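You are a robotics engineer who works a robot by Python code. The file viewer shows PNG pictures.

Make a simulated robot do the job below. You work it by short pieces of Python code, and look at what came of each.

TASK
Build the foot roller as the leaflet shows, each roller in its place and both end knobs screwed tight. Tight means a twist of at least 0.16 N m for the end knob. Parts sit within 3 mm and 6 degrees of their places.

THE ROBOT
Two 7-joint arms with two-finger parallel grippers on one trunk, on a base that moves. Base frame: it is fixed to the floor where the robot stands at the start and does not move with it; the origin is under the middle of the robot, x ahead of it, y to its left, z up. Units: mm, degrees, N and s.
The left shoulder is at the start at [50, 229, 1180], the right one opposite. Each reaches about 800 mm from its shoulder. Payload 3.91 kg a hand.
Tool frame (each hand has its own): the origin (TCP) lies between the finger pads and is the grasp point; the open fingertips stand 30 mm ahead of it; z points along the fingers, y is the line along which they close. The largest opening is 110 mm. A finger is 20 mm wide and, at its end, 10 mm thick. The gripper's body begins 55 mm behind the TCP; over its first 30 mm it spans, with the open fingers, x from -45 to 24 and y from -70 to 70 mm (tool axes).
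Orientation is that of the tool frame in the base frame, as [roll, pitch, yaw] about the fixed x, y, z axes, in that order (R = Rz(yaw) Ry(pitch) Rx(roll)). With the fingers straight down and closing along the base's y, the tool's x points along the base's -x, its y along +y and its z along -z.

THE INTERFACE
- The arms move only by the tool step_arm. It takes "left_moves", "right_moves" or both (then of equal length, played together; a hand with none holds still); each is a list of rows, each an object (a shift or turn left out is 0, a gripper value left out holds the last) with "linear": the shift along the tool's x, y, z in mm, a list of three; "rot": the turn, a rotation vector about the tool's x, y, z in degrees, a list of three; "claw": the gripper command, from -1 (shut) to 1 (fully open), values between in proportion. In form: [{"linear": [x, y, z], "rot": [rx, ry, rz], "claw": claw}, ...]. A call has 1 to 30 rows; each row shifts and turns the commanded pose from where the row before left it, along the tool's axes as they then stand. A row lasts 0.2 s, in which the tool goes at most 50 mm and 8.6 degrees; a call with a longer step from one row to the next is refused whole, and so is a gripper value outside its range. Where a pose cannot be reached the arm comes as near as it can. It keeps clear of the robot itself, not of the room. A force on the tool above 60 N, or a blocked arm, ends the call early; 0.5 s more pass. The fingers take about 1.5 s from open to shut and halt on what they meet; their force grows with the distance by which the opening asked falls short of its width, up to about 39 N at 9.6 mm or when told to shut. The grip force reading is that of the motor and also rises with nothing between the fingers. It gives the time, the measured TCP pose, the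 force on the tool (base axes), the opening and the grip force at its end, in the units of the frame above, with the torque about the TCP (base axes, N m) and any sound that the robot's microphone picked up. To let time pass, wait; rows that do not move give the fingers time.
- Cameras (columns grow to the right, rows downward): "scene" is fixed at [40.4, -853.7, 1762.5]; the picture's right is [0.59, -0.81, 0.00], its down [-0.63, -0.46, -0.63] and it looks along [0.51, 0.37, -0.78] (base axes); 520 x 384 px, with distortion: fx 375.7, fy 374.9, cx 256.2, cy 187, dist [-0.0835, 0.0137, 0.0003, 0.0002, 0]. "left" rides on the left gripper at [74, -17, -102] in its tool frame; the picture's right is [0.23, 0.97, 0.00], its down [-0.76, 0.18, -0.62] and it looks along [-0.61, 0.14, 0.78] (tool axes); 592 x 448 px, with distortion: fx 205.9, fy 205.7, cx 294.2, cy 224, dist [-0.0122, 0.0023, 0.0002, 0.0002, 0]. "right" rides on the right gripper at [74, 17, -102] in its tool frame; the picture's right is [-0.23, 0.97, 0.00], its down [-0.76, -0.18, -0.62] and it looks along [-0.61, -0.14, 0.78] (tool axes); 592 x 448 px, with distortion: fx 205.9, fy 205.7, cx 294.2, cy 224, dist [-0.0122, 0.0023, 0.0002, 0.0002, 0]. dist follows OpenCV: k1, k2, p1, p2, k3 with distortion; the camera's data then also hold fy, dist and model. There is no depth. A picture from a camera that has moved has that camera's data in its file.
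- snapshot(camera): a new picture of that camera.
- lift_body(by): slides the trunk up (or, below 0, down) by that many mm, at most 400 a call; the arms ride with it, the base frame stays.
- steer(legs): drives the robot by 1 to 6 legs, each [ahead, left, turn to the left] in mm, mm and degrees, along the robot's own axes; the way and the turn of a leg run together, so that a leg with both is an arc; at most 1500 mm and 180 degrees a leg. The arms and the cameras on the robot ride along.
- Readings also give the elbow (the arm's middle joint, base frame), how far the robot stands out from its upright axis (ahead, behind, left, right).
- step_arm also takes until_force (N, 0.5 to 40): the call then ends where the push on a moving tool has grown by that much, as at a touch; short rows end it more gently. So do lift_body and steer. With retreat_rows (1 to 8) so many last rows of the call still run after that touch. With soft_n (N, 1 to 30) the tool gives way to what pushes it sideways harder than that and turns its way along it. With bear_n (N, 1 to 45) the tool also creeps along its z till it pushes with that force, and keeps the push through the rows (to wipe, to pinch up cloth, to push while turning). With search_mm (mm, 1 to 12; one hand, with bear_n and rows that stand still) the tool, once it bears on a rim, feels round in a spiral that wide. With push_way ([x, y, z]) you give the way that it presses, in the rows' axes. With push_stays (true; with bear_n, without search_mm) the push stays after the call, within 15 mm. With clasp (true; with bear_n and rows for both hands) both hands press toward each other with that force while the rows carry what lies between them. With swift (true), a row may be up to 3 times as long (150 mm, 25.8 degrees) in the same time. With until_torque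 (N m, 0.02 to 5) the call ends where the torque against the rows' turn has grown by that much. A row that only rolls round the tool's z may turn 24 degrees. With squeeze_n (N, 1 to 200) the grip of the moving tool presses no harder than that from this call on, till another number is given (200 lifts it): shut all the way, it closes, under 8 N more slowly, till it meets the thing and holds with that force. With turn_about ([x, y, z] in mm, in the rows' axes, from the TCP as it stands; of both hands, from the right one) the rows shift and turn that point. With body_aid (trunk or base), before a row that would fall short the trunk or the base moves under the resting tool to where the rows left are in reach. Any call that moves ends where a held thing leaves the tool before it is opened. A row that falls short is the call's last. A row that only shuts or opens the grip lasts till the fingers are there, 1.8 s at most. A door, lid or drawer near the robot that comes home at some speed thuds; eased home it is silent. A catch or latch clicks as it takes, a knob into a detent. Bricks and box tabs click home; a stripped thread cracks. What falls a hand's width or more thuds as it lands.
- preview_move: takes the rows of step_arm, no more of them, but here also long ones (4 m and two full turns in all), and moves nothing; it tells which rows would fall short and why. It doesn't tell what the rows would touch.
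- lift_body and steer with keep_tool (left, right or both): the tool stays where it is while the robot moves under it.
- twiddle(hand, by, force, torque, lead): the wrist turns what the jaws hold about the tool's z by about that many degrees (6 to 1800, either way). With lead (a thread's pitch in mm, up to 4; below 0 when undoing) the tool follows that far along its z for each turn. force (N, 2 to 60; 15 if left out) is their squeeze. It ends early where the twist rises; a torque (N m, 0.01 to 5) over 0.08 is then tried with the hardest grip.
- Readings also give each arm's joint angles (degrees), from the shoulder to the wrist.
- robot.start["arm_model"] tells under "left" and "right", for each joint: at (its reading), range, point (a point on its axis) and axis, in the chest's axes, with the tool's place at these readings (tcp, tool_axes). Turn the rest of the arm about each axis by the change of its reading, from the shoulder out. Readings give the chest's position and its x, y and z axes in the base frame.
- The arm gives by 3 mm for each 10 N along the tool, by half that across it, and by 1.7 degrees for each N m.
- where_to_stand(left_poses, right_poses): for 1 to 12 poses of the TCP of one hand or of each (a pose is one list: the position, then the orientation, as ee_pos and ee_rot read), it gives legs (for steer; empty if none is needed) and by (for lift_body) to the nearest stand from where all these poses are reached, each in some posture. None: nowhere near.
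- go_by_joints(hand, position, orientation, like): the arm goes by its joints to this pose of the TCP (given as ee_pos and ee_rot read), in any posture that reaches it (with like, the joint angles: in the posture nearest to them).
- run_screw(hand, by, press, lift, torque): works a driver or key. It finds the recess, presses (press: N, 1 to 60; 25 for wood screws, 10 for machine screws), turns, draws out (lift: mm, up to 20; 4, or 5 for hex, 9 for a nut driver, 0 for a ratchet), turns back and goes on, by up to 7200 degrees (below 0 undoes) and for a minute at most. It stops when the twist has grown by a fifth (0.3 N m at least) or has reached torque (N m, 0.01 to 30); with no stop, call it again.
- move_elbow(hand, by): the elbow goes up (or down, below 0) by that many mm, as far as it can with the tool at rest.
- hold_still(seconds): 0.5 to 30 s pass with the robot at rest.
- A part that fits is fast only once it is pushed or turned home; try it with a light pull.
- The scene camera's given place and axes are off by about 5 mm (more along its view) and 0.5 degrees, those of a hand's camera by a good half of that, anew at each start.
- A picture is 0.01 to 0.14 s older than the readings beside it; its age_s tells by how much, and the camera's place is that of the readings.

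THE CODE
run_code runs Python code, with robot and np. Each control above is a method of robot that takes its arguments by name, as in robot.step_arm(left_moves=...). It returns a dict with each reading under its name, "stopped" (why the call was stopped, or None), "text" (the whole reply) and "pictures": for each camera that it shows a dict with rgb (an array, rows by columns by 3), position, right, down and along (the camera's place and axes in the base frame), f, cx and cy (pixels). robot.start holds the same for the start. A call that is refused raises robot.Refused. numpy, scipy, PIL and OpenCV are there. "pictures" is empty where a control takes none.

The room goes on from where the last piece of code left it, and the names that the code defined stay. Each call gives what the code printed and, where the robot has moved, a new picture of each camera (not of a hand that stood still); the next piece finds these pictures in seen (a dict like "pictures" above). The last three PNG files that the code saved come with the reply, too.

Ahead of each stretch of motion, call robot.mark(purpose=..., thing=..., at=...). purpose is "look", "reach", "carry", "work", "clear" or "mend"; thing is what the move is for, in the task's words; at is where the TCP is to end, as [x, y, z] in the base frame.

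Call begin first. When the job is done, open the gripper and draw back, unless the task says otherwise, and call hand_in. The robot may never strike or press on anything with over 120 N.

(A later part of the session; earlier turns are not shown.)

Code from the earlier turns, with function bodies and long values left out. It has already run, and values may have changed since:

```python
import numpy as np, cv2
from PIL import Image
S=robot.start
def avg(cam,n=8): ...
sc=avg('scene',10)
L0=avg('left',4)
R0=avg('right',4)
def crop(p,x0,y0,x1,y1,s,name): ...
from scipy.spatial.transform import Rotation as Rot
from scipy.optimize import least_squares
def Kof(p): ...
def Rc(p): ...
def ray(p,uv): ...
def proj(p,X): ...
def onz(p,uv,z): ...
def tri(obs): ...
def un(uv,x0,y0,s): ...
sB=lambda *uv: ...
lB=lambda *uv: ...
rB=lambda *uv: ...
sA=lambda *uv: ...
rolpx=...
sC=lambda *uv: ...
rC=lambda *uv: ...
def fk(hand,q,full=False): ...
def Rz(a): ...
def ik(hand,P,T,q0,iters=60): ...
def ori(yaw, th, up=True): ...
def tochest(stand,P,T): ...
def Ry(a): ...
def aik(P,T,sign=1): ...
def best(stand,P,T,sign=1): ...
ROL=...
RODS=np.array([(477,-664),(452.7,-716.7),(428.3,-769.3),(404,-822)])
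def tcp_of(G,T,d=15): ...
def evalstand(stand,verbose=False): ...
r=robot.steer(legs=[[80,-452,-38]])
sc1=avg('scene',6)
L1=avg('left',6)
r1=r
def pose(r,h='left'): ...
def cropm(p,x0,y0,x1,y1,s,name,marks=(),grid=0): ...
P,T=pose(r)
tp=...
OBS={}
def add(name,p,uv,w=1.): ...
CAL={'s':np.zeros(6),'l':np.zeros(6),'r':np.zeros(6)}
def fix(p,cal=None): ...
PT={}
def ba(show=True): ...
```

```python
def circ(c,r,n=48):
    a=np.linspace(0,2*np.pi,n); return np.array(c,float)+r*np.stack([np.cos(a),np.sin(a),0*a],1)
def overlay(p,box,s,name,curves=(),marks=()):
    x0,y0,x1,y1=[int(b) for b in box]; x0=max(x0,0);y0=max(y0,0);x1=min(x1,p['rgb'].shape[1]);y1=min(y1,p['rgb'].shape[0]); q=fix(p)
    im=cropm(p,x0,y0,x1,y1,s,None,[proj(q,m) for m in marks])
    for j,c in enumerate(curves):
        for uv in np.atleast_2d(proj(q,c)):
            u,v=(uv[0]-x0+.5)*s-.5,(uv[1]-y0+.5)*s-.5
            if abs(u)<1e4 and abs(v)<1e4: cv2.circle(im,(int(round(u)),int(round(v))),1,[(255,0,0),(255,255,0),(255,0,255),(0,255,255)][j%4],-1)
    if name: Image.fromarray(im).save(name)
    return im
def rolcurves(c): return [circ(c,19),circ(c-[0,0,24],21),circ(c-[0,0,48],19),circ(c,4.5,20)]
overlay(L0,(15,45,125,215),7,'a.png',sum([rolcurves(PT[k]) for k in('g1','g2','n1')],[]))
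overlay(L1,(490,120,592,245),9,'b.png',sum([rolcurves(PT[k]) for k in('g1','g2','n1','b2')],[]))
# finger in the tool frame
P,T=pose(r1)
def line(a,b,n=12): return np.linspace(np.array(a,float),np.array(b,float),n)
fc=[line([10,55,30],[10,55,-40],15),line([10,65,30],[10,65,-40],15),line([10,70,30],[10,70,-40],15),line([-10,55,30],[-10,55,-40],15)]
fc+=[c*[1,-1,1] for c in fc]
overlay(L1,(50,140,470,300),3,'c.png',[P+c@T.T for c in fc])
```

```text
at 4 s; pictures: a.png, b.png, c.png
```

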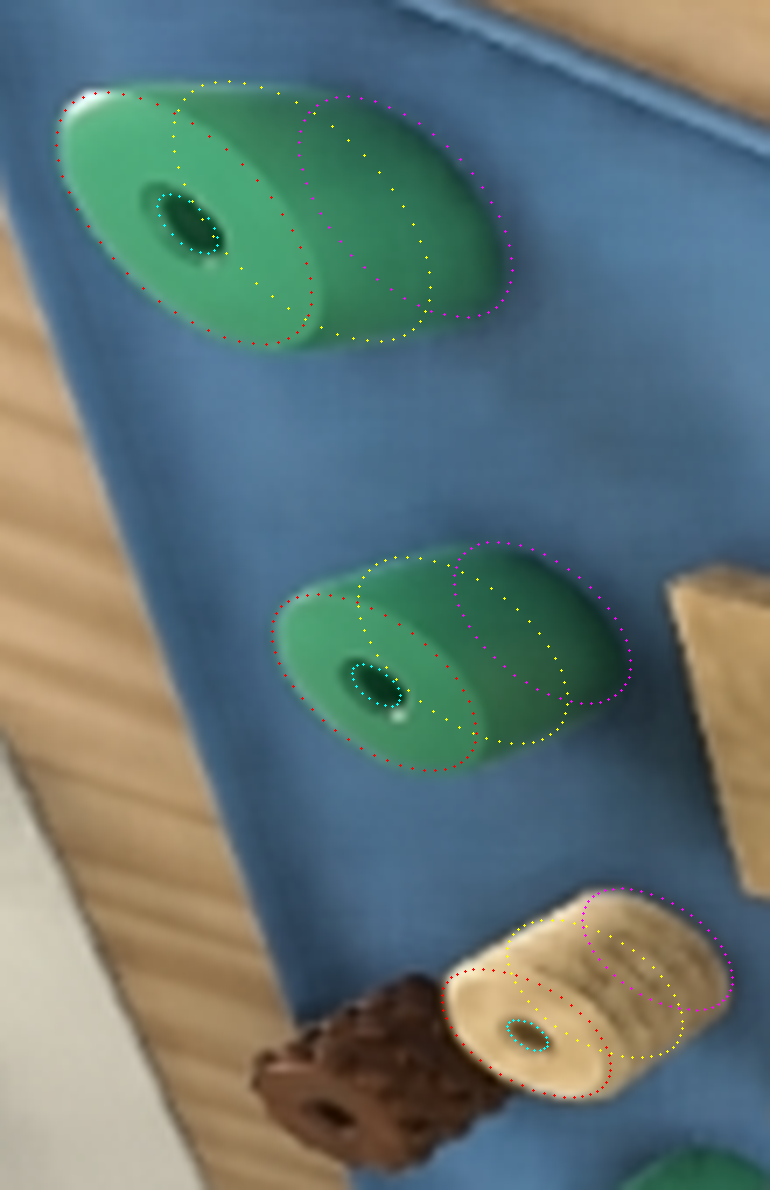

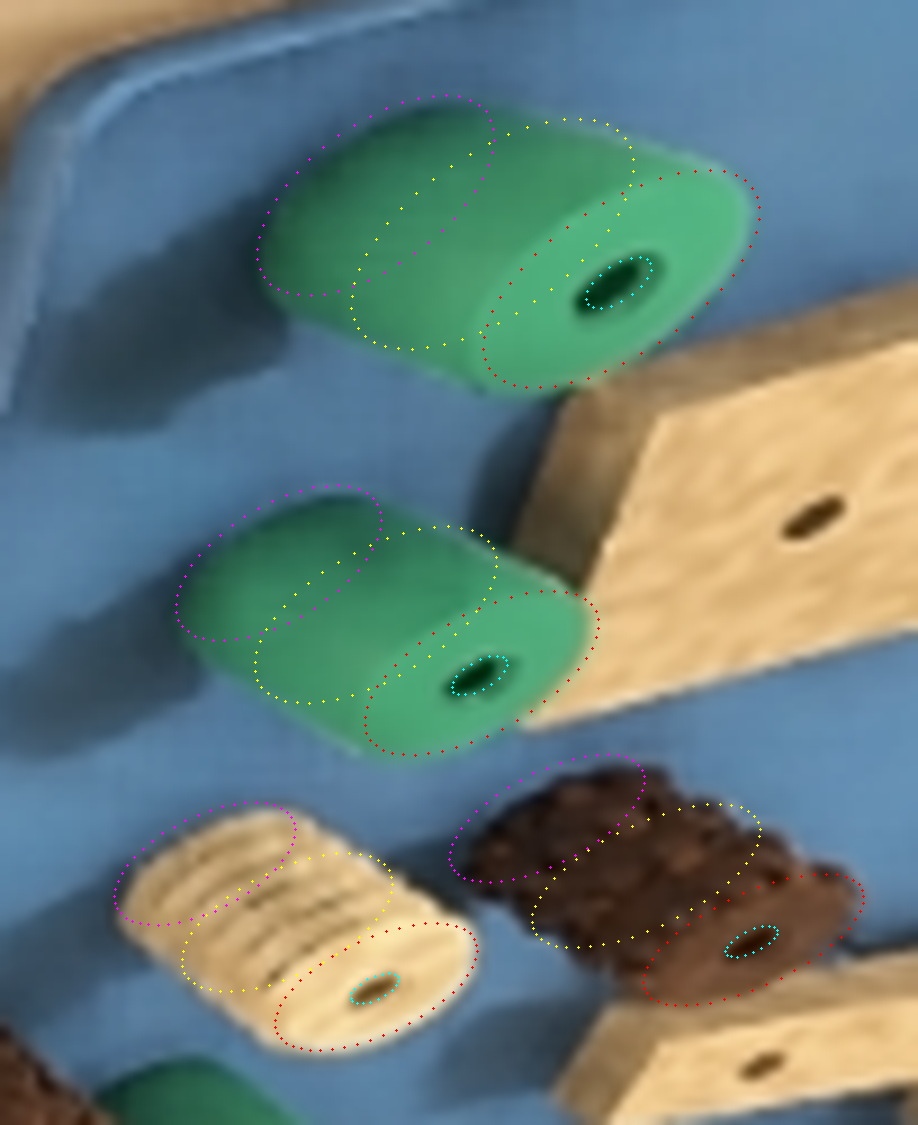

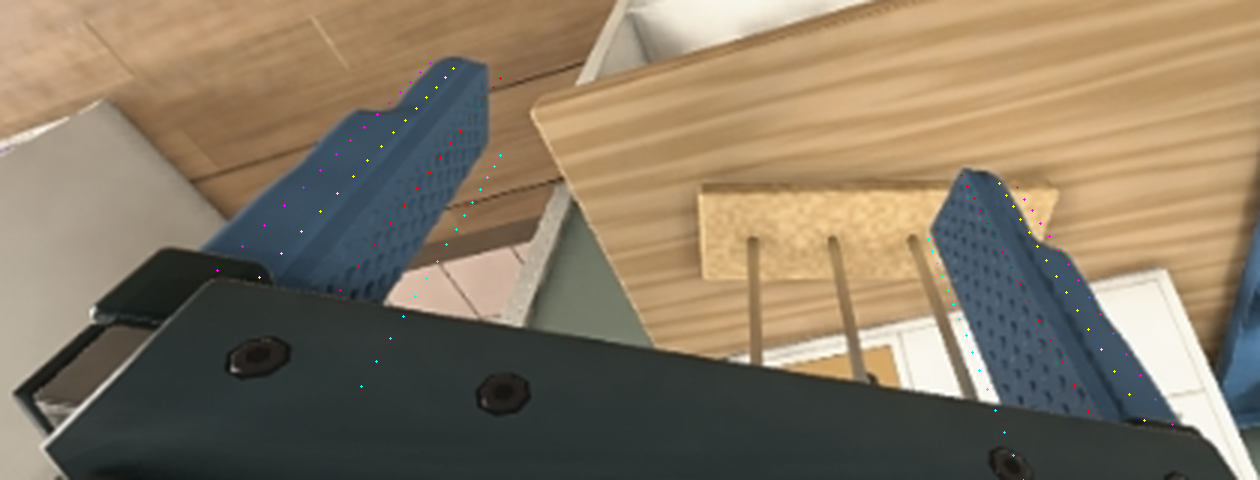

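```python
Lm=dict(L1); 
a=cropm(L1,150,150,225,225,10,None); b=cropm(L1,350,185,425,260,10,None)
Image.fromarray(np.hstack([a,b])).save('a.png')
a=cropm(L0,150,150,225,225,10,None); b=cropm(L0,350,185,425,260,10,None)
Image.fromarray(np.hstack([a,b])).save('b.png')
```

```text
at 4 s; pictures: a.png, b.png
```

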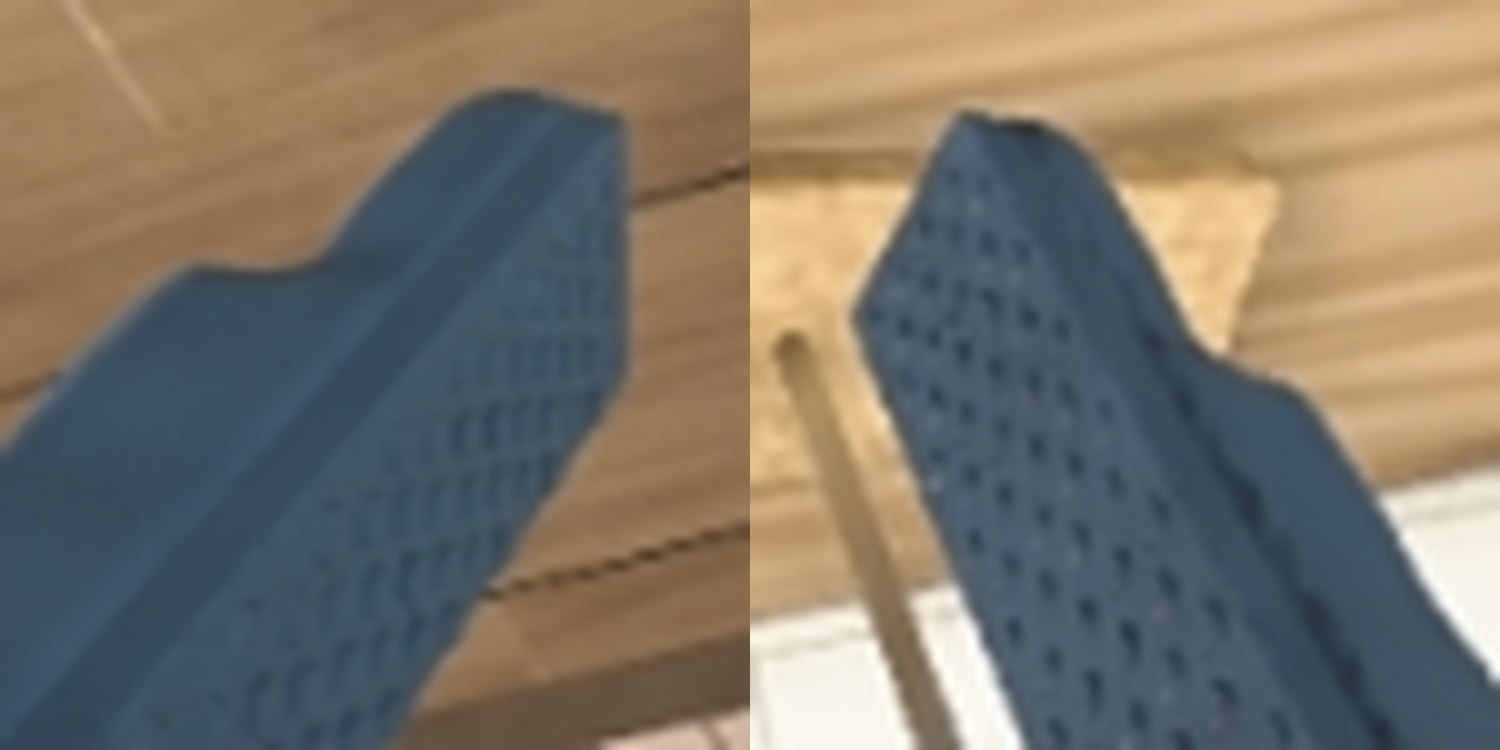

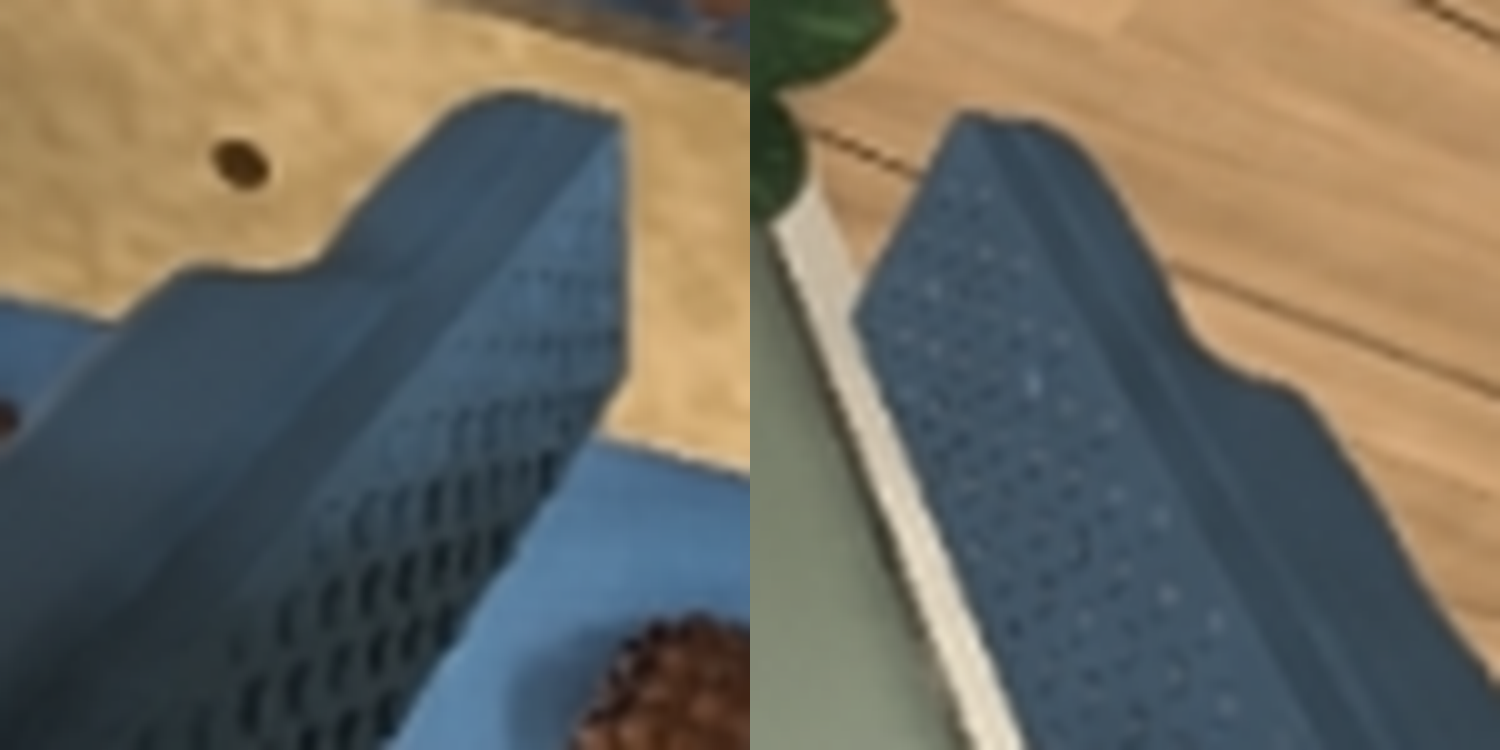

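```python
P,T=pose(r1)
print('cam in tool',T.T@(L1['position']-P), T.T@(L0['position']-pose(S)[0]) , pose(S)[1].T@(L0['position']-pose(S)[0]))
FC=[((10,-55.1,30),un((624,115),150,150,10)),((-10,-55.1,30),un((630,375),150,150,10)),((10,55.1,30),un((208,112),350,185,10)),((-10,55.1,30),un((103,318),350,185,10))]
def f(x):
    c=CAL['l'].copy(); c[:3]=x[:3]; q=fix(L1,{'l':c})
    return np.concatenate([proj(q,P+T@(np.array(a)*[x[3]/10,1,1]))-uv for a,uv in FC])
s=least_squares(f,[0,0,0,10.]); print(s.x,s.fun)
c=CAL['l'].copy(); c[:3]=s.x[:3]; q=fix(L1,{'l':c})
print('cam true in tool',T.T@(q['position']-P))
def toolhit(q,P,T,uv,ax,val):
    o,d=ray(q,uv); o=T.T@(o-P); d=T.T@d; return o+d*(val-o[ax])/d[ax]
for uv in [(500,92),(440,125),(330,255),(190,267),(0,450)]: print(toolhit(q,P,T,un(uv,150,150,10),0,s.x[3]))
for uv in [(290,122),(340,160),(450,340),(550,395),(750,690)]: print(toolhit(q,P,T,un(uv,350,185,10),0,s.x[3]))
```

```text
cam in tool [  74.7  -16.4 -100.9] [  49.1  -57.6 -100.5] [  74.5  -14.4 -100.4]
[1.2 1.5 5.1 9.5] [ 0.   0.4 -0.1  0.   0.3 -0.3 -0.2 -0.2]
cam true in tool [ 70.8 -14.2 -97.9]
[  9.5 -62.9  30.1]
[  9.5 -64.2  23.9]
[  9.5 -63.3   6. ]
[  9.5 -68.7   2. ]
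[  9.5 -68.4 -16.8]
[ 9.5 61.4 30.6]
[ 9.5 63.8 26.3]
[ 9.5 63.6  5.1]
[ 9.5 68.7  1.1]
[  9.5  69.  -23.5]
at 4 s; pictures: none, as the robot has not moved
```

```python
np.set_printoptions(precision=2,suppress=True,linewidth=160)
print(r1['pictures'].keys(), L1['position'], seen['left']['position'] if 'left' in seen else None)
s_=robot.snapshot(camera='left'); print(s_.keys(), s_['pictures']['left']['position'])
r2=robot.hold_still(seconds=0.5); print(r2['text'])
s_=robot.snapshot(camera='left'); print(s_['pictures']['left']['position'])
P2,T2=pose(r2); print(T2.T@(s_['pictures']['left']['position']-P2))
for p,rr in ((L0,S),(L1,r1)):
    with np.printoptions(precision=4): print(Rc(p)@pose(rr)[1])
    q=rr['left_joint angles']; pc,tc=fk('left',q); Cx=np.array(rr['chest axes']).T
    print(Cx@pc+rr['chest position'], rr['left_ee_pos'])
```

```text
dict_keys([]) [ 148.9 -715.9 1237.4] [ 148.9 -715.9 1237.4]
dict_keys(['stopped', 'text', 'taken', 'pictures']) [ 148.9 -715.9 1237.4]
time: 5.0
left_ee_pos: [219.5, -749.0, 1134.5]
left_ee_rot: [180.0, 0.0, 141.5]
left_ft_force: [0.3, -0.2, 0.5]
left_mean force: [-0.31, 0.48, 0.02]
left_ft_torque: [-0.01, 0.0, 0.03]
left_width: 110.2
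left_grip_force: 0.1
left_joint angles: [120.7, 4.0, -100.9, 83.1, -58.6, 86.2, -104.9]
left_elbow: [320.0, -467.4, 1336.0]
right_ee_pos: [-71.3, -866.2, 1223.6]
right_ee_rot: [180.0, 0.0, 141.6]
right_ft_force: [-0.6, -0.3, 1.1]
right_mean force: [-0.06, -0.21, -0.08]
right_ft_torque: [0.02, -0.03, -0.03]
right_width: 110.2
right_grip_force: 0.1
right_joint angles: [16.6, 119.5, 19.6, 122.6, -44.9, 102.0, -141.6]
right_elbow: [-362.1, -852.1, 1336.6]
trunk travel left (down, up): [-400.0, 103.0]
robot x, y, heading: [-68.0, -452.1, -38.3]
stands out: [458.0, 295.0, 295.0, 570.0]
chest position: [-70.8, -450.1, 1180.2]
chest axes: [[0.7837, -0.6211, 0.0], [0.6211, 0.7837, 0.0], [0.0, 0.0, 1.0]]
[ 151.  -715.  1237.9]
[  74.77  -16.03 -103.4 ]
[[ 0.2253  0.9743 -0.0007]
 [-0.7607  0.1755 -0.6249]
 [-0.6087  0.1414  0.7807]]
[ 413.82  -54.86 1135.08] [413.9, -54.7, 1135.6]
[[ 0.2293  0.9734 -0.0003]
 [-0.7606  0.179  -0.6241]
 [-0.6074  0.1433  0.7813]]
[ 219.02 -749.46 1136.  ] [217.6, -749.6, 1136.5]
at 5 s; pictures: scene
```

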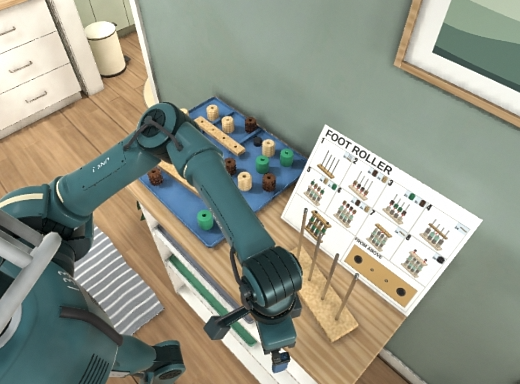

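```python
TM0=np.array([74,-17,-102.])
_M=(Rc(L0)@pose(S)[1]+Rc(L1)@pose(r1)[1]+Rc(s_['pictures']['left'])@pose(r2)[1])/3; U,_,V=np.linalg.svd(_M); RM0=U@V
def fkw(r):
    pc,tc=fk('left',r['left_joint angles']); Cx=np.array(r['chest axes']).T; U,_,V=np.linalg.svd(Cx); Cx=U@V
    return Cx@pc+r['chest position'],Cx@tc
def mkview(p,r):
    P,T=pose(r); Pf,Tf=fkw(r); Pc=np.array(p['position'])-T@TM0
    v=dict(p); v['cam']='l'; v['P']=0.25*P+0.25*Pc+0.5*Pf; v['T']=T@Rot.from_rotvec(0.5*Rot.from_matrix(T.T@Tf).as_rotvec()).as_matrix()
    v['d']=np.zeros(6); v['raw']=(P,Pc,Pf,T,Tf); v['w']=r['left_width']; return v
L0.update(mkview(L0,S)); L1.update(mkview(L1,r1)); L1['P']=np.array([219.,-749.4,1135.8])
CAL['l']=np.zeros(6)
def vpose(p,d=None):
    d=p['d'] if d is None else d
    return p['P']+d[:3], Rot.from_rotvec(np.radians(d[3:])).as_matrix()@p['T']
def mount(c=None):
    c=CAL['l'] if c is None else c
    return TM0+RM0.T@c[:3], (RM0.T@Rot.from_rotvec(np.radians(c[3:])).as_matrix()).T
def fix(p,cal=None,d=None):
    c=(cal or CAL)[p['cam']]; q=dict(p)
    if p['cam']=='l':
        P,T=vpose(p,d); tm,Rm=mount(c); q['position']=P+T@tm; R2=Rm@T.T
    else:
        R=Rc(p); q['position']=np.array(p['position'],float)+R.T@c[:3]
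        R2=(R.T@Rot.from_rotvec(np.radians(c[3:])).as_matrix()).T
    q['right'],q['down'],q['along']=R2; return q
def toolcam(c=None):
    tm,Rm=mount(c); q={k:L1[k] for k in('f','fy','cx','cy','dist')}; q['position']=tm; q['right'],q['down'],q['along']=Rm; return q
EXTRA=[]
def ba(show=True,only=None):
    names=list(OBS); X0=[]
    for k in names:
        if k in PT: X0.append(PT[k])
        elif len(OBS[k])>1: X0.append(tri([(fix(p),uv) for p,uv,w in OBS[k]])[0])
        else: X0.append(onz(fix(OBS[k][0][0]),OBS[k][0][1],909 if k in ROL else 877))
    views={}
    for i,k in enumerate(names):
        for p,uv,w in OBS[k]: views.setdefault(id(p),[p,[],[],[]]); v=views[id(p)]; v[1].append(i);v[2].append(uv);v[3].append(w)
    lv=[v[0] for v in views.values() if v[0]['cam']=='l']; n0=20+6*len(lv); li={id(p):j for j,p in enumerate(lv)}
    ir=[i for i,k in enumerate(names) if k in ROL]; ib=[i for i,k in enumerate(names) if k[:2] in('rb','bc')]; ix={k:i for i,k in enumerate(names)}
    def res(x,rep=False):
        cal={'s':x[0:6],'l':x[6:12],'r':x[12:18]}; D=x[20:n0].reshape(-1,6); X=x[n0:].reshape(-1,3); o=[]
        for p,ii,uv,w in views.values():
            e=(np.atleast_2d(proj(fix(p,cal,D[li[id(p)]] if p['cam']=='l' else None),X[ii]))-np.array(uv))
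            if rep: print(p['cam'],' '.join(f"{names[i]}({a:.1f},{b:.1f})" for i,(a,b) in zip(ii,e) if max(abs(a),abs(b))>.35),D[li[id(p)]] if p['cam']=='l' else '')
            o.append((e*np.array(w)[:,None]/0.3).ravel())
        o+=[x[0:3]/[4,4,7],x[3:6]/.4,x[6:9]/[2.5,2.5,4],x[9:12]/.3,x[12:15]/3,x[15:18]/.3,(D/[.6,.6,.6,.06,.06,.06]).ravel()]
        o+=[(X[ir,2]-x[18])/.3,(X[ib,2]-x[19])/.3]
        e=proj(toolcam(x[6:12]),np.array([np.array(a)*[.95,1,1] for a,uv in FC]))-np.array([uv for a,uv in FC]); o.append(e.ravel()/1.0)
        if rep: print('fingers',e.ravel())
        for fn in EXTRA: o.append(fn(lambda k:X[ix[k]]))
        return np.concatenate(o)
    x=np.r_[CAL['s'],CAL['l'],CAL['r'],909,877,np.ravel([p['d'] for p in lv]),np.ravel(X0)]
    s=least_squares(res,x,loss='soft_l1',f_scale=2,max_nfev=25); x=s.x
    CAL.update({'s':x[0:6],'l':x[6:12],'r':x[12:18]})
    for j,p in enumerate(lv): p['d']=x[20+6*j:26+6*j]
    for i,k in enumerate(names): PT[k]=x[n0+3*i:n0+3+3*i]
    if show:
        res(x,True); sd=np.sqrt(np.diag(np.linalg.pinv(s.jac.T@s.jac)))
        print(CAL,x[18:20],'sd',sd[6:12],sd[18:20],'mount',mount()[0])
        print({k:tuple(np.round(v,1).tolist()) for k,v in PT.items() if only is None or k[:2] in only or k in only})
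ba()
```

```text
s g3(-0.3,-0.4) n1(0.1,0.6) 
l  [-0.05 -0.02  0.06  0.01 -0.01 -0.03]
r  
l n1(0.4,0.1) [-0.08 -0.01 -0.01 -0.01  0.02  0.02]
fingers [ 0.37  0.45  0.16  0.09  0.11 -0.31 -0.44 -0.13]
{'s': array([ 1.3 ,  1.38,  0.51, -0.07, -0.11, -0.33]), 'l': array([ 1.65,  0.36,  5.12,  0.1 , -0.3 , -0.07]), 'r': array([ 2.42,  1.66,  2.62, -0.14,  0.16, -0.05])} [908.75 873.51] sd [0.43 0.51 0.89 0.13 0.1  0.08] [1.22 2.13] mount [ 71.   -14.6  -98.23]
{'g1': (431.0, -388.0, 908.7), 'g2': (517.4, -390.3, 908.9), 'g3': (697.2, -392.4, 908.8), 'g4': (767.7, -436.9, 908.8), 'n1': (608.6, -390.9, 908.5), 'n2': (768.8, -365.1, 908.7), 'n3': (778.5, -186.5, 908.7), 'n4': (795.5, -102.0, 908.7), 'n5': (715.9, -30.6, 908.7), 'n6': (646.1, -24.5, 908.7), 'b1': (649.0, -452.9, 908.8), 'b2': (628.0, -316.8, 908.7), 'b3': (649.1, -169.1, 908.8), 'b4': (460.0, -156.5, 908.7), 'b5': (480.4, -12.3, 908.8), 'b6': (824.0, -249.2, 908.8), 'p0': (533.7, -307.1, 879.2), 'p1': (536.7, -249.1, 879.2), 'p3': (543.5, -133.3, 878.7), 'p2': (539.3, -191.5, 879.4), 'rb3': (407.8, -823.6, 873.5), 'rb2': (431.8, -770.1, 873.5), 'rb1': (456.2, -716.7, 873.5), 'm0': (704.6, -279.2, 891.1), 'rb0': (479.9, -663.9, 873.5), 'bc0': (458.9, -614.7, 873.5), 'bc2': (426.0, -873.5, 873.5), 'bc3': (355.0, -841.3, 873.5)}
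at 5 s; pictures: none, as the robot has not moved
```

```python
TH=47.; DG=16.; GD=15.   # slant, grip point ahead of TCP, grip depth under the roller's top
q=fix(sc)
BARC=[onz(q,sB(*v),891) for v in [(501,211),(541,185),(812,383),(773,412)]]
PLC=[onz(q,sB(*v),879) for v in [(255,455),(364,375),(697,598),(592,690)]]
KN=[onz(q,sB(*v),879) for v in [(240,393),(887,330)]]
RIB=[[onz(q,sB(*v),880) for v in vv] for vv in [[(555,275),(742,165)],[(735,372),(905,265)]]]
print(np.array(BARC),np.array(PLC),KN,RIB)
a,b=[onz(q,sA(*v),858) for v in [(55,540),(688,1033)]]; c=tri([(q,sA(853,748)),(fix(R0),rC(273,878))])[0]
n=np.cross(b-a,c-a); n/=np.linalg.norm(n); LEAF=(a,n)
def onplane(q,uv,pl): o,d=ray(q,uv); return o+d*((pl[0]-o)@pl[1])/(d@pl[1])
print('leaflet',a,b,[onplane(q,sA(*v),LEAF) for v in [(277,72),(1065,550)]],n)
def boxpts(x,y,z,st=6):
    g=[np.linspace(a,b,max(2,int(abs(b-a)/st)+1)) for a,b in (x,y,z)]
    X=np.stack(np.meshgrid(*g,indexing='ij'),-1).reshape(-1,3)
    m=np.zeros(len(X),bool)
    for i in range(3): m|=(X[:,i]==g[i][0])|(X[:,i]==g[i][-1])
    return X[m]
def handpts(w):
    h=w/2; B=[]
    for s in (1,-1):
        B+=[boxpts((-10,10),(s*h,s*(h+10)),(4,30),4),boxpts((-10,10),(s*h,s*(h+15)),(-40,4),4),boxpts((-14,14),(s*(h-5),s*(h+18)),(-58,-38))]
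    B+=[boxpts((-24,24),(-65,65),(-110,-55)),boxpts((-45,-24),(-30,50),(-100,-55))]
    return np.vstack(B)
def dcyl(X,c,r,top):
    a=np.linalg.norm(X[:,:2]-np.array(c[:2]),axis=1)-r; b=X[:,2]-top
    return (np.hypot(np.maximum(a,0),np.maximum(b,0))+np.minimum(np.maximum(a,b),0)).min()
def dbox(X,c0,c1,hw,top):
    c0=np.array(c0[:2]);c1=np.array(c1[:2]);L=np.linalg.norm(c1-c0);u=(c1-c0)/L;d=X[:,:2]-(c0+c1)/2
    e=np.stack([np.abs(d@u)-L/2,np.abs(d@[-u[1],u[0]])-hw,X[:,2]-top],1)
    return (np.linalg.norm(np.maximum(e,0),axis=1)+np.minimum(e.max(1),0)).min()
def clear_pick(k,yaw,left,bar=True,w=60):
    T=ori(yaw,TH); P=PT[k]-[0,0,GD]-DG*T[:,2]; X=P+handpts(w)@T.T
    d={j:dcyl(X,PT[j],21.5,909) for j in left if j!=k}
    d['plate']=dbox(X,(PLC[0]+PLC[1])/2,(PLC[2]+PLC[3])/2,40,879)
    if bar: d['bar']=dbox(X,(BARC[0]+BARC[1])/2,(BARC[2]+BARC[3])/2,16,891)
    for i in (0,1): d[f'k{i}']=dcyl(X,KN[i],14,880); d[f'rib{i}']=dbox(X,*RIB[i],3,882)
    j=min(d,key=d.get); return d[j],j
STAND=(-70.8,-450.1,-38.4,1180)
def table(k,left,bar):
    o=[]
    for y in range(-80,41,10):
        T=ori(y,TH); m=best(STAND,PT[k]-[0,0,GD]-DG*T[:,2],T)[0]; c,j=clear_pick(k,y,left,bar); o.append(f'{y}:{c:.0f}{j}/{m:.0f}')
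    print(k,' '.join(o))
ORDER=['n1','n6','b2','b4', 'b1','b3','g2','g3', 'g1','g4','n2','n5', 'n3','n4','b5','b6']
left=list(ROL)
for i,k in enumerate(ORDER): table(k,left,i<8); left.remove(k)
```

```text
[[ 720.58  -77.6   891.  ]
 [ 751.87  -80.79  891.  ]
 [ 716.55 -310.55  891.  ]
 [ 686.69 -307.16  891.  ]] [[ 504.38  -95.17  879.  ]
 [ 583.03  -99.44  879.  ]
 [ 569.49 -350.06  879.  ]
 [ 493.37 -345.96  879.  ]] [array([532.06, -53.78, 879.  ]), array([ 784.32, -311.18,  879.  ])] [[array([ 706.38, -131.18,  880.  ]), array([ 846.8 , -156.34,  880.  ])], [array([ 706.51, -264.3 ,  880.  ]), array([ 833.21, -287.99,  880.  ])]]
leaflet [ 580.02 -545.88  858.  ] [ 522.07 -964.01  858.  ] [array([ 725.15, -566.64, 1125.64]), array([ 667.65, -982.76, 1125.95])] [-0.87  0.12  0.48]
n1 -80:0b2/65 -70:2b2/58 -60:2b2/51 -50:1b2/45 -40:0g2/39 -30:0g2/24 -20:0g2/13 -10:0g2/9 0:0g2/11 10:0g2/15 20:0g2/21 30:0g2/26 40:7b1/26
n6 -80:6n5/-99 -70:5n5/-99 -60:7n5/-99 -50:12n5/20 -40:19n5/42 -30:25n5/48 -20:30k0/45 -10:31k0/42 0:34k0/41 10:30n5/33 20:25n5/25 30:19n5/22 40:12n5/30
b2 -80:16plate/62 -70:17plate/62 -60:15bar/55 -50:16bar/53 -40:20bar/47 -30:25bar/38 -20:27g2/23 -10:22g2/13 0:12g2/11 10:12g2/16 20:17g2/17 30:20g2/22 40:19g2/27
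b4 -80:1plate/34 -70:2plate/31 -60:4plate/28 -50:7plate/26 -40:10plate/23 -30:14plate/18 -20:18plate/20 -10:23plate/16 0:25plate/12 10:20plate/5 20:15plate/-4 30:11plate/-1 40:8plate/11
b1 -80:2g3/64 -70:2g3/69 -60:5g3/62 -50:9g3/56 -40:11g3/38 -30:13g3/24 -20:13g3/16 -10:13g3/16 0:16g3/19 10:21g3/22 20:27g3/26 30:33g3/31 40:39g3/29
b3 -80:13bar/25 -70:13bar/44 -60:15bar/55 -50:17bar/51 -40:21bar/48 -30:26rib0/46 -20:29rib0/45 -10:30plate/33 0:30plate/22 10:28bar/15 20:23bar/16 30:18bar/25 40:15bar/26
g2 -80:18g1/41 -70:14g1/35 -60:10g1/30 -50:7g1/25 -40:0g1/21 -30:0g1/14 -20:0g1/3 -10:0g1/0 0:0g1/8 10:0g1/11 20:0g1/18 30:0g1/21 40:9plate/17
g3 -80:9n2/41 -70:10n2/54 -60:12n2/64 -50:12n2/70 -40:12n2/64 -30:15n2/41 -20:21n2/26 -10:27n2/20 0:32g4/21 10:26g4/23 20:21g4/25 30:19g4/29 40:19g4/34
g1 -80:31plate/23 -70:31plate/18 -60:34plate/13 -50:33plate/9 -40:33plate/5 -30:33plate/3 -20:35plate/-9 -10:39plate/-7 0:45plate/3 10:51plate/5 20:57plate/9 30:62plate/11 40:62plate/11
g4 -80:0n2/-99 -70:0n2/-99 -60:1n2/28 -50:2n2/43 -40:-1n2/52 -30:-2n2/57 -20:1n2/43 -10:4n2/35 0:5n2/31 10:8n2/31 20:7n2/33 30:8n2/37 40:12n2/19
n2 -80:22b6/-99 -70:20b6/-99 -60:17k1/23 -50:13k1/41 -40:8k1/51 -30:5k1/58 -20:3k1/50 -10:2k1/37 0:3k1/31 10:6k1/29 20:10k1/31 30:15k1/33 40:19k1/37
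n5 -80:50n4/-99 -70:56n4/-99 -60:63n4/-99 -50:61rib0/-99 -40:57rib0/-99 -30:55rib0/21 -20:56rib0/40 -10:54n4/51 0:49n4/53 10:44n4/53 20:42n4/41 30:42n4/36 40:36rib0/45
n3 -80:0n4/-99 -70:0n4/-99 -60:9rib0/-99 -50:6rib0/-99 -40:3rib0/15 -30:1rib0/37 -20:-1rib0/47 -10:-1rib0/54 0:-2rib0/50 10:-1rib0/38 20:1rib0/38 30:3rib0/38 40:6rib0/42
n4 -80:15rib0/-99 -70:11rib0/-99 -60:8rib0/-99 -50:5rib0/-99 -40:2rib0/-99 -30:1rib0/-99 -20:1rib0/-99 -10:1rib0/28 0:2rib0/37 10:3rib0/41 20:5rib0/41 30:8rib0/38 40:11rib0/31
b5 -80:22k0/30 -70:28k0/34 -60:33k0/35 -50:39k0/35 -40:44k0/32 -30:40k0/29 -20:34k0/29 -10:29k0/32 0:24k0/32 10:18k0/28 20:15k0/18 30:12k0/8 40:12k0/6
b6 -80:9rib1/-99 -70:5rib1/-99 -60:1rib1/-99 -50:-1rib1/-99 -40:-3rib1/-99 -30:-2rib1/-99 -20:-2rib1/28 -10:-2rib1/37 0:-1rib1/40 10:-2rib1/40 20:2rib1/36 30:5rib1/26 40:9rib1/-99
at 5 s; pictures: none, as the robot has not moved
```

```python
from scipy.interpolate import BSpline
def claw(w): return float(np.clip(2*w/110.-1,-1,1))
def spl(C):
    C=np.array(C,float); n=len(C); k=min(3,n-1)
    t=np.r_[[0]*k,np.linspace(0,1,n-k+1),[1]*k]; return BSpline(t,C,k)
def mkrows(Ps,Ts,w=None):
    rows=[]
    for i in range(1,len(Ps)):
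        row={'linear':[float(a) for a in Ts[i-1].T@(Ps[i]-Ps[i-1])],'rot':[float(a) for a in np.degrees(Rot.from_matrix(Ts[i-1].T@Ts[i]).as_rotvec())]}
        if w is not None: row['claw']=claw(w[i-1] if hasattr(w,'__len__') else w)
        rows.append(row)
    return rows
def plan(cur,C,vmax=44,amax=8,ease=(.35,.7),ease2=(.7,.35)):
    # C: control points (x,y,z,yaw,slant) of the TCP, first one = where it is; cur=(P,T) is blended out
    f=spl(C); s=np.linspace(0,1,300); Q=f(s)
    E=Rot.from_matrix(cur[1]@ori(*Q[0,3:]).T).as_rotvec()
    def pt(u):
        q=f(u); return q[:3],Rot.from_rotvec(E*(1-u)).as_matrix()@ori(q[3],q[4])
    dp=np.linalg.norm(np.diff(Q[:,:3],axis=0),axis=1); da=np.hypot(np.diff(Q[:,3]),np.diff(Q[:,4]))
    c=np.r_[0,np.cumsum(np.maximum(dp/vmax,da/amax)+1e-9)]
    n=max(0,int(np.ceil(c[-1]-sum(ease)-sum(ease2)))); v=np.r_[ease,[1]*n,ease2]; u=np.interp(np.r_[0,np.cumsum(v)]/v.sum()*c[-1],c,s)
    L=[pt(a) for a in u]; Ps=[l[0] for l in L]; Ts=[l[1] for l in L]; Ps[0]=np.array(cur[0]); Ts[0]=cur[1]
    return Ps,Ts
def est(r):
    P,T=pose(r); Pf,Tf=fkw(r); return .35*P+.65*Pf, T@Rot.from_rotvec(0.5*Rot.from_matrix(T.T@Tf).as_rotvec()).as_matrix()
CUR=(L1['P'].copy(),L1['T'].copy())
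def grasp_tcp(top,yaw,gd=GD): return np.array(top)-[0,0,gd]-DG*ori(yaw,TH)[:,2]
def hd(yaw): return np.array([np.cos(np.radians(yaw)),np.sin(np.radians(yaw)),0])
yaw=-45; H=grasp_tcp(PT['b2'],yaw)+[0,0,55]-15*hd(yaw)
C=[[*CUR[0],141.5,0],[290,-600,1140,190,0],[450,-400,1110,260,20],[H[0]-20,H[1]+10,H[2]+70,305,42],[*H,315,TH]]
Ps,Ts=plan(CUR,C); rows=mkrows(Ps,Ts,np.linspace(110,62,len(Ps)-1)); print(len(rows),H)
print(robot.preview_move(left_moves=rows)['text'])
```

```text
25 [ 609.11 -297.87  959.6 ]
every row is in reach
at 5 s; pictures: scene
```

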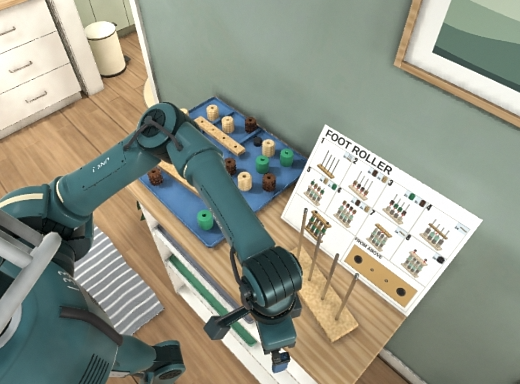

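```python
LOG=[]
def go(Ps,Ts,w=None,extra=(),**kw):
    global CUR,R
    rows=mkrows(Ps,Ts,w)+list(extra)
    R=robot.step_arm(left_moves=rows,**kw); e=est(R); LOG.append((R['time'],Ps[-1],Ts[-1],{k:v for k,v in R.items() if k!='pictures'}))
    dp=e[0]-Ps[-1]; da=np.degrees(Rot.from_matrix(e[1]@Ts[-1].T).as_rotvec())
    print(f"t={R['time']} n={len(rows)} stop={R['stopped']} tcp={e[0]} err={dp} aerr={da} fk-read={fkw(R)[0]-pose(R)[0]} F={R['left_ft_force']} w={R['left_width']} g={R['left_grip_force']} q={R['left_joint angles']} chest={R['chest position'][2]}")
    std=('time','left_','right_','trunk','robot x','stands','chest','at ')
    for l in R['text'].split('\n'):
        if l and not l.startswith(std): print('   >>',l)
    CUR=e if (R['stopped'] or np.linalg.norm(dp)>3) else (np.array(Ps[-1]),Ts[-1])
    return R
def look(n=4):
    return mkview(avg('left',n),R)
robot.mark(purpose='reach',thing='brown roller (layer 1)',at=[float(a) for a in grasp_tcp(PT['b2'],-45)])
go(Ps,Ts,np.linspace(110,62,len(Ps)-1))
print(R['pictures'].keys(), R['left_elbow'])
L2=look()
overlay(L2,(0,0,592,300),2,'a.png',[circ(PT[k],19,24) for k in ROL],[PT[k] for k in PT])
```

```text
t=10.6 n=25 stop=None tcp=[ 609.58 -297.77  959.59] err=[ 0.48  0.1  -0.02] aerr=[-0.21  0.08  0.15] fk-read=[-0.49 -0.72 -0.33] F=[0.6, -1.5, 0.0] w=61.8 g=0.0 q=[115.5, 103.1, -126.7, 100.0, -87.9, 33.0, -12.9] chest=1180.7
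   >> left joints allow a turn about the tool's z of: [160.0, -180.0]
dict_keys([]) [266.5, -36.1, 1143.9]
at 11 s; pictures: scene, left, a.png
```

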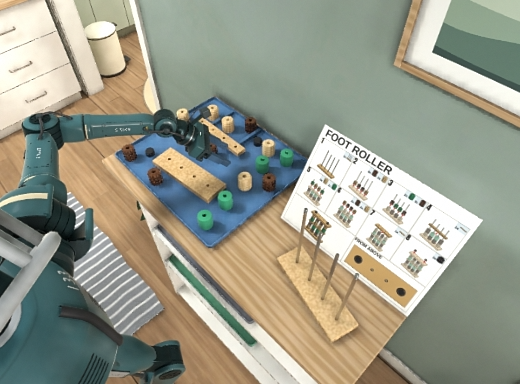

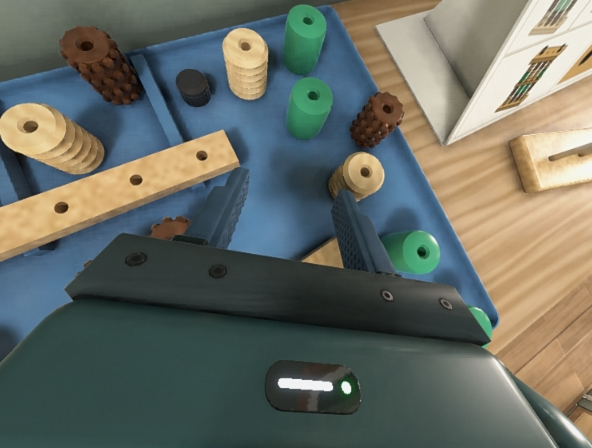

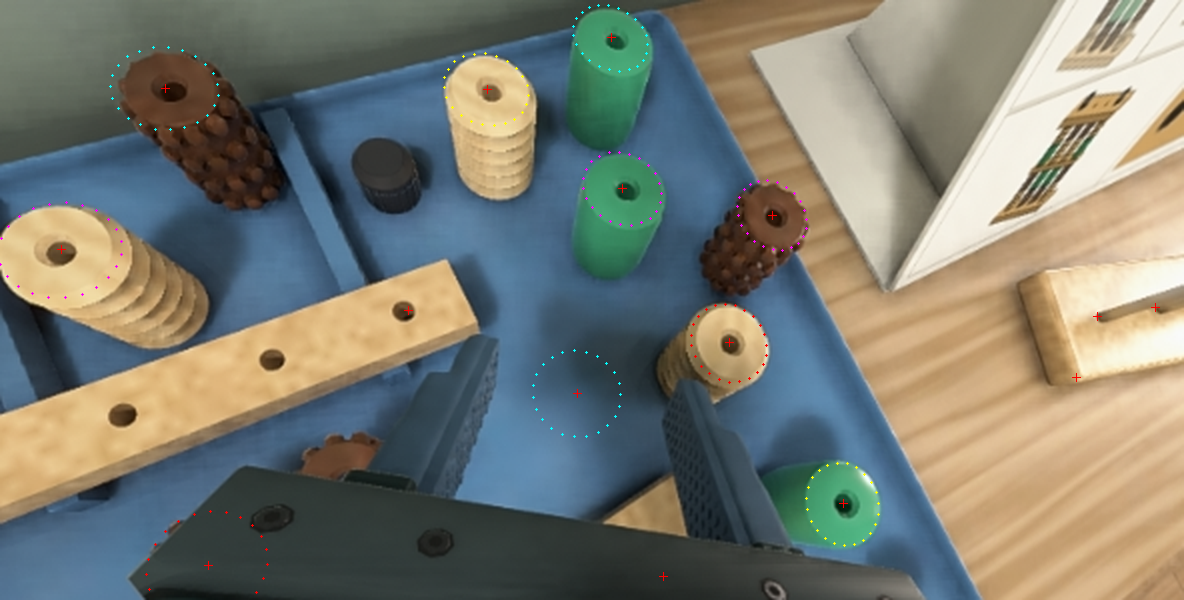

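```python
print(R['text'])
sc2=avg('scene',6); sc2['cam']='s'
overlay(sc2,(110,85,320,260),6,'a.png',[],[PT[k] for k in ROL])
overlay(L2,(60,180,260,300),6,'b.png')
q=fix(L2)
for uv in [(152,228),(165,218),(180,217),(188,221),(88,263)]: print(uv,onz(q,np.array(uv,float),909))
print(np.array(Ps))
```

```text
time: 10.6
left_ee_pos: [609.9, -297.3, 959.8]
left_ee_rot: [179.7, -47.1, -44.6]
left_ft_force: [0.6, -1.5, 0.0]
left_ft_torque: [0.01, 0.01, 0.01]
left_width: 61.8
left_grip_force: 0.0
left_joint angles: [115.5, 103.1, -126.7, 100.0, -87.9, 33.0, -12.9]
left_elbow: [266.5, -36.1, 1143.9]
right_ee_pos: [-71.4, -866.2, 1223.5]
right_ee_rot: [180.0, 0.0, 141.6]
right_ft_force: [-0.3, 0.1, -0.5]
right_ft_torque: [0.01, 0.03, 0.01]
right_width: 110.2
right_grip_force: 0.1
right_joint angles: [16.6, 119.3, 19.4, 122.8, -45.0, 101.9, -141.5]
right_elbow: [-363.7, -852.9, 1339.2]
left joints allow a turn about the tool's z of: [160.0, -180.0]
trunk travel left (down, up): [-400.0, 103.0]
robot x, y, heading: [-68.0, -452.2, -38.3]
stands out: [471.0, 295.0, 608.0, 570.0]
chest position: [-70.2, -450.0, 1180.7]
chest axes: [[0.7837, -0.6211, 0.0], [0.6211, 0.7837, 0.0], [0.0, 0.0, 1.0]]
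(152, 228) [ 664.58 -215.13  909.  ]
(165, 218) [ 666.05 -226.62  909.  ]
(180, 217) [ 660.69 -235.92  909.  ]
(188, 221) [ 654.75 -239.07  909.  ]
(88, 263) [ 666.71 -167.91  909.  ]
[[ 219.   -749.4  1135.8 ]
 [ 223.06 -740.93 1136.02]
 [ 231.37 -724.03 1136.34]
 [ 243.69 -700.04 1136.5 ]
 [ 256.55 -676.22 1136.29]
 [ 269.95 -652.61 1135.69]
 [ 283.91 -629.23 1134.67]
 [ 298.43 -606.1  1133.19]
 [ 313.53 -583.25 1131.23]
 [ 329.2  -560.71 1128.75]
 [ 345.43 -538.49 1125.72]
 [ 362.22 -516.61 1122.1 ]
 [ 379.55 -495.1  1117.87]
 [ 397.4  -473.95 1112.98]
 [ 415.74 -453.18 1107.4 ]
 [ 434.53 -432.76 1101.09]
 [ 453.74 -412.7  1094.02]
 [ 473.29 -393.02 1086.08]
 [ 493.14 -373.9  1077.06]
 [ 513.18 -355.54 1066.65]
 [ 533.32 -338.23 1054.43]
 [ 553.4  -322.43 1039.75]
 [ 573.16 -308.91 1021.45]
 [ 592.09 -299.22  997.26]
 [ 604.2  -296.73  973.86]
 [ 609.11 -297.87  959.6 ]]
at 11 s; pictures: a.png, b.png
```

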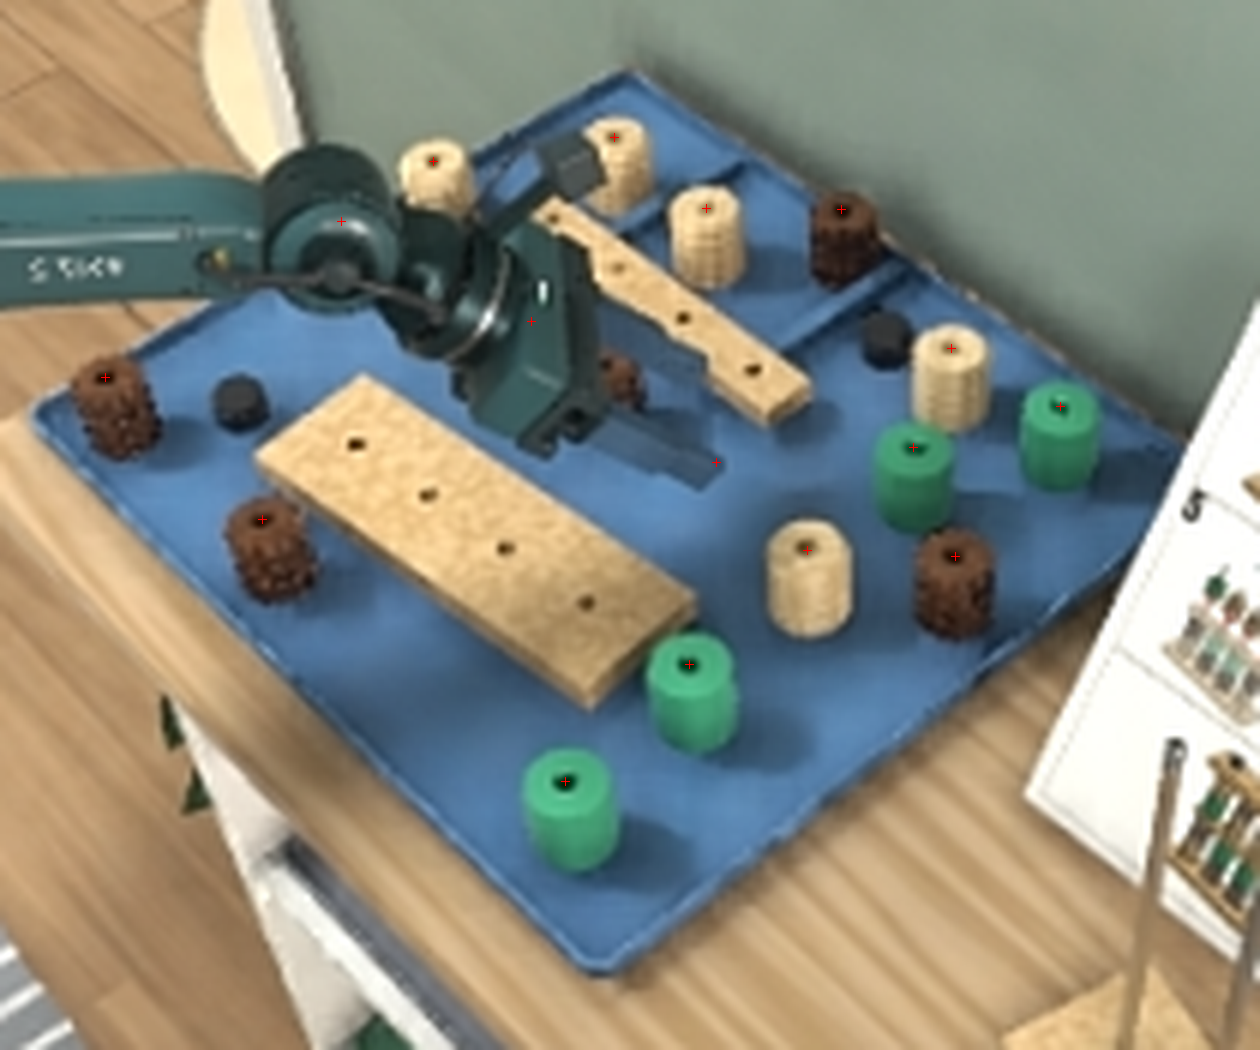

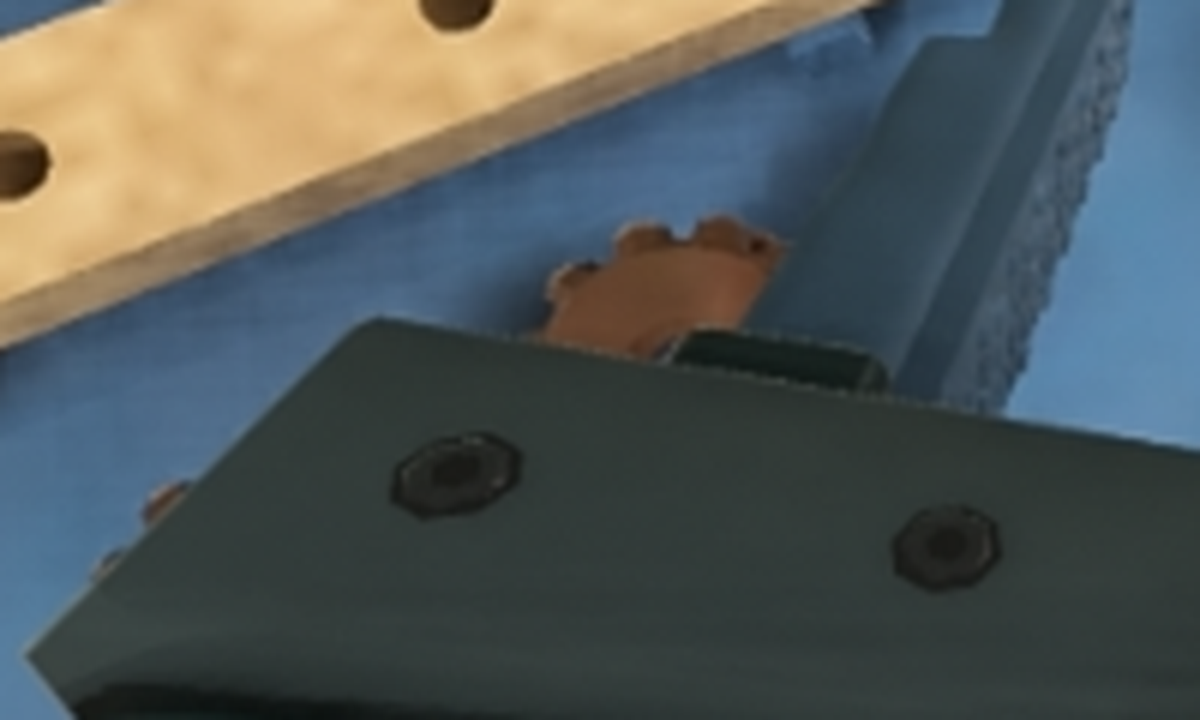

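```python
def rect(p,c,half=28,res=0.2,q=None,ax=np.eye(3)):
    q=q or fix(p); g=np.arange(-half,half+1e-6,res); n=len(g)
    X=np.array(c,float)+g[None,:,None]*ax[:,0]-g[:,None,None]*ax[:,1]
    uv=proj(q,X.reshape(-1,3)).reshape(n,n,2).astype(np.float32)
    return cv2.remap(p['rgb'],uv[...,0],uv[...,1],cv2.INTER_CUBIC)
ims=[rect(L2,PT[k]) for k in('n1','g2','b1','g3','n2','n3','b6','g4')]
for im in ims: cv2.drawMarker(im,(140,140),(255,0,0),cv2.MARKER_CROSS,9,1)
Image.fromarray(np.vstack([np.hstack(ims[:4]),np.hstack(ims[4:])])).save('a.png')
overlay(L2,(370,0,592,200),5,'b.png')
```

```text
at 11 s; pictures: a.png, b.png
```

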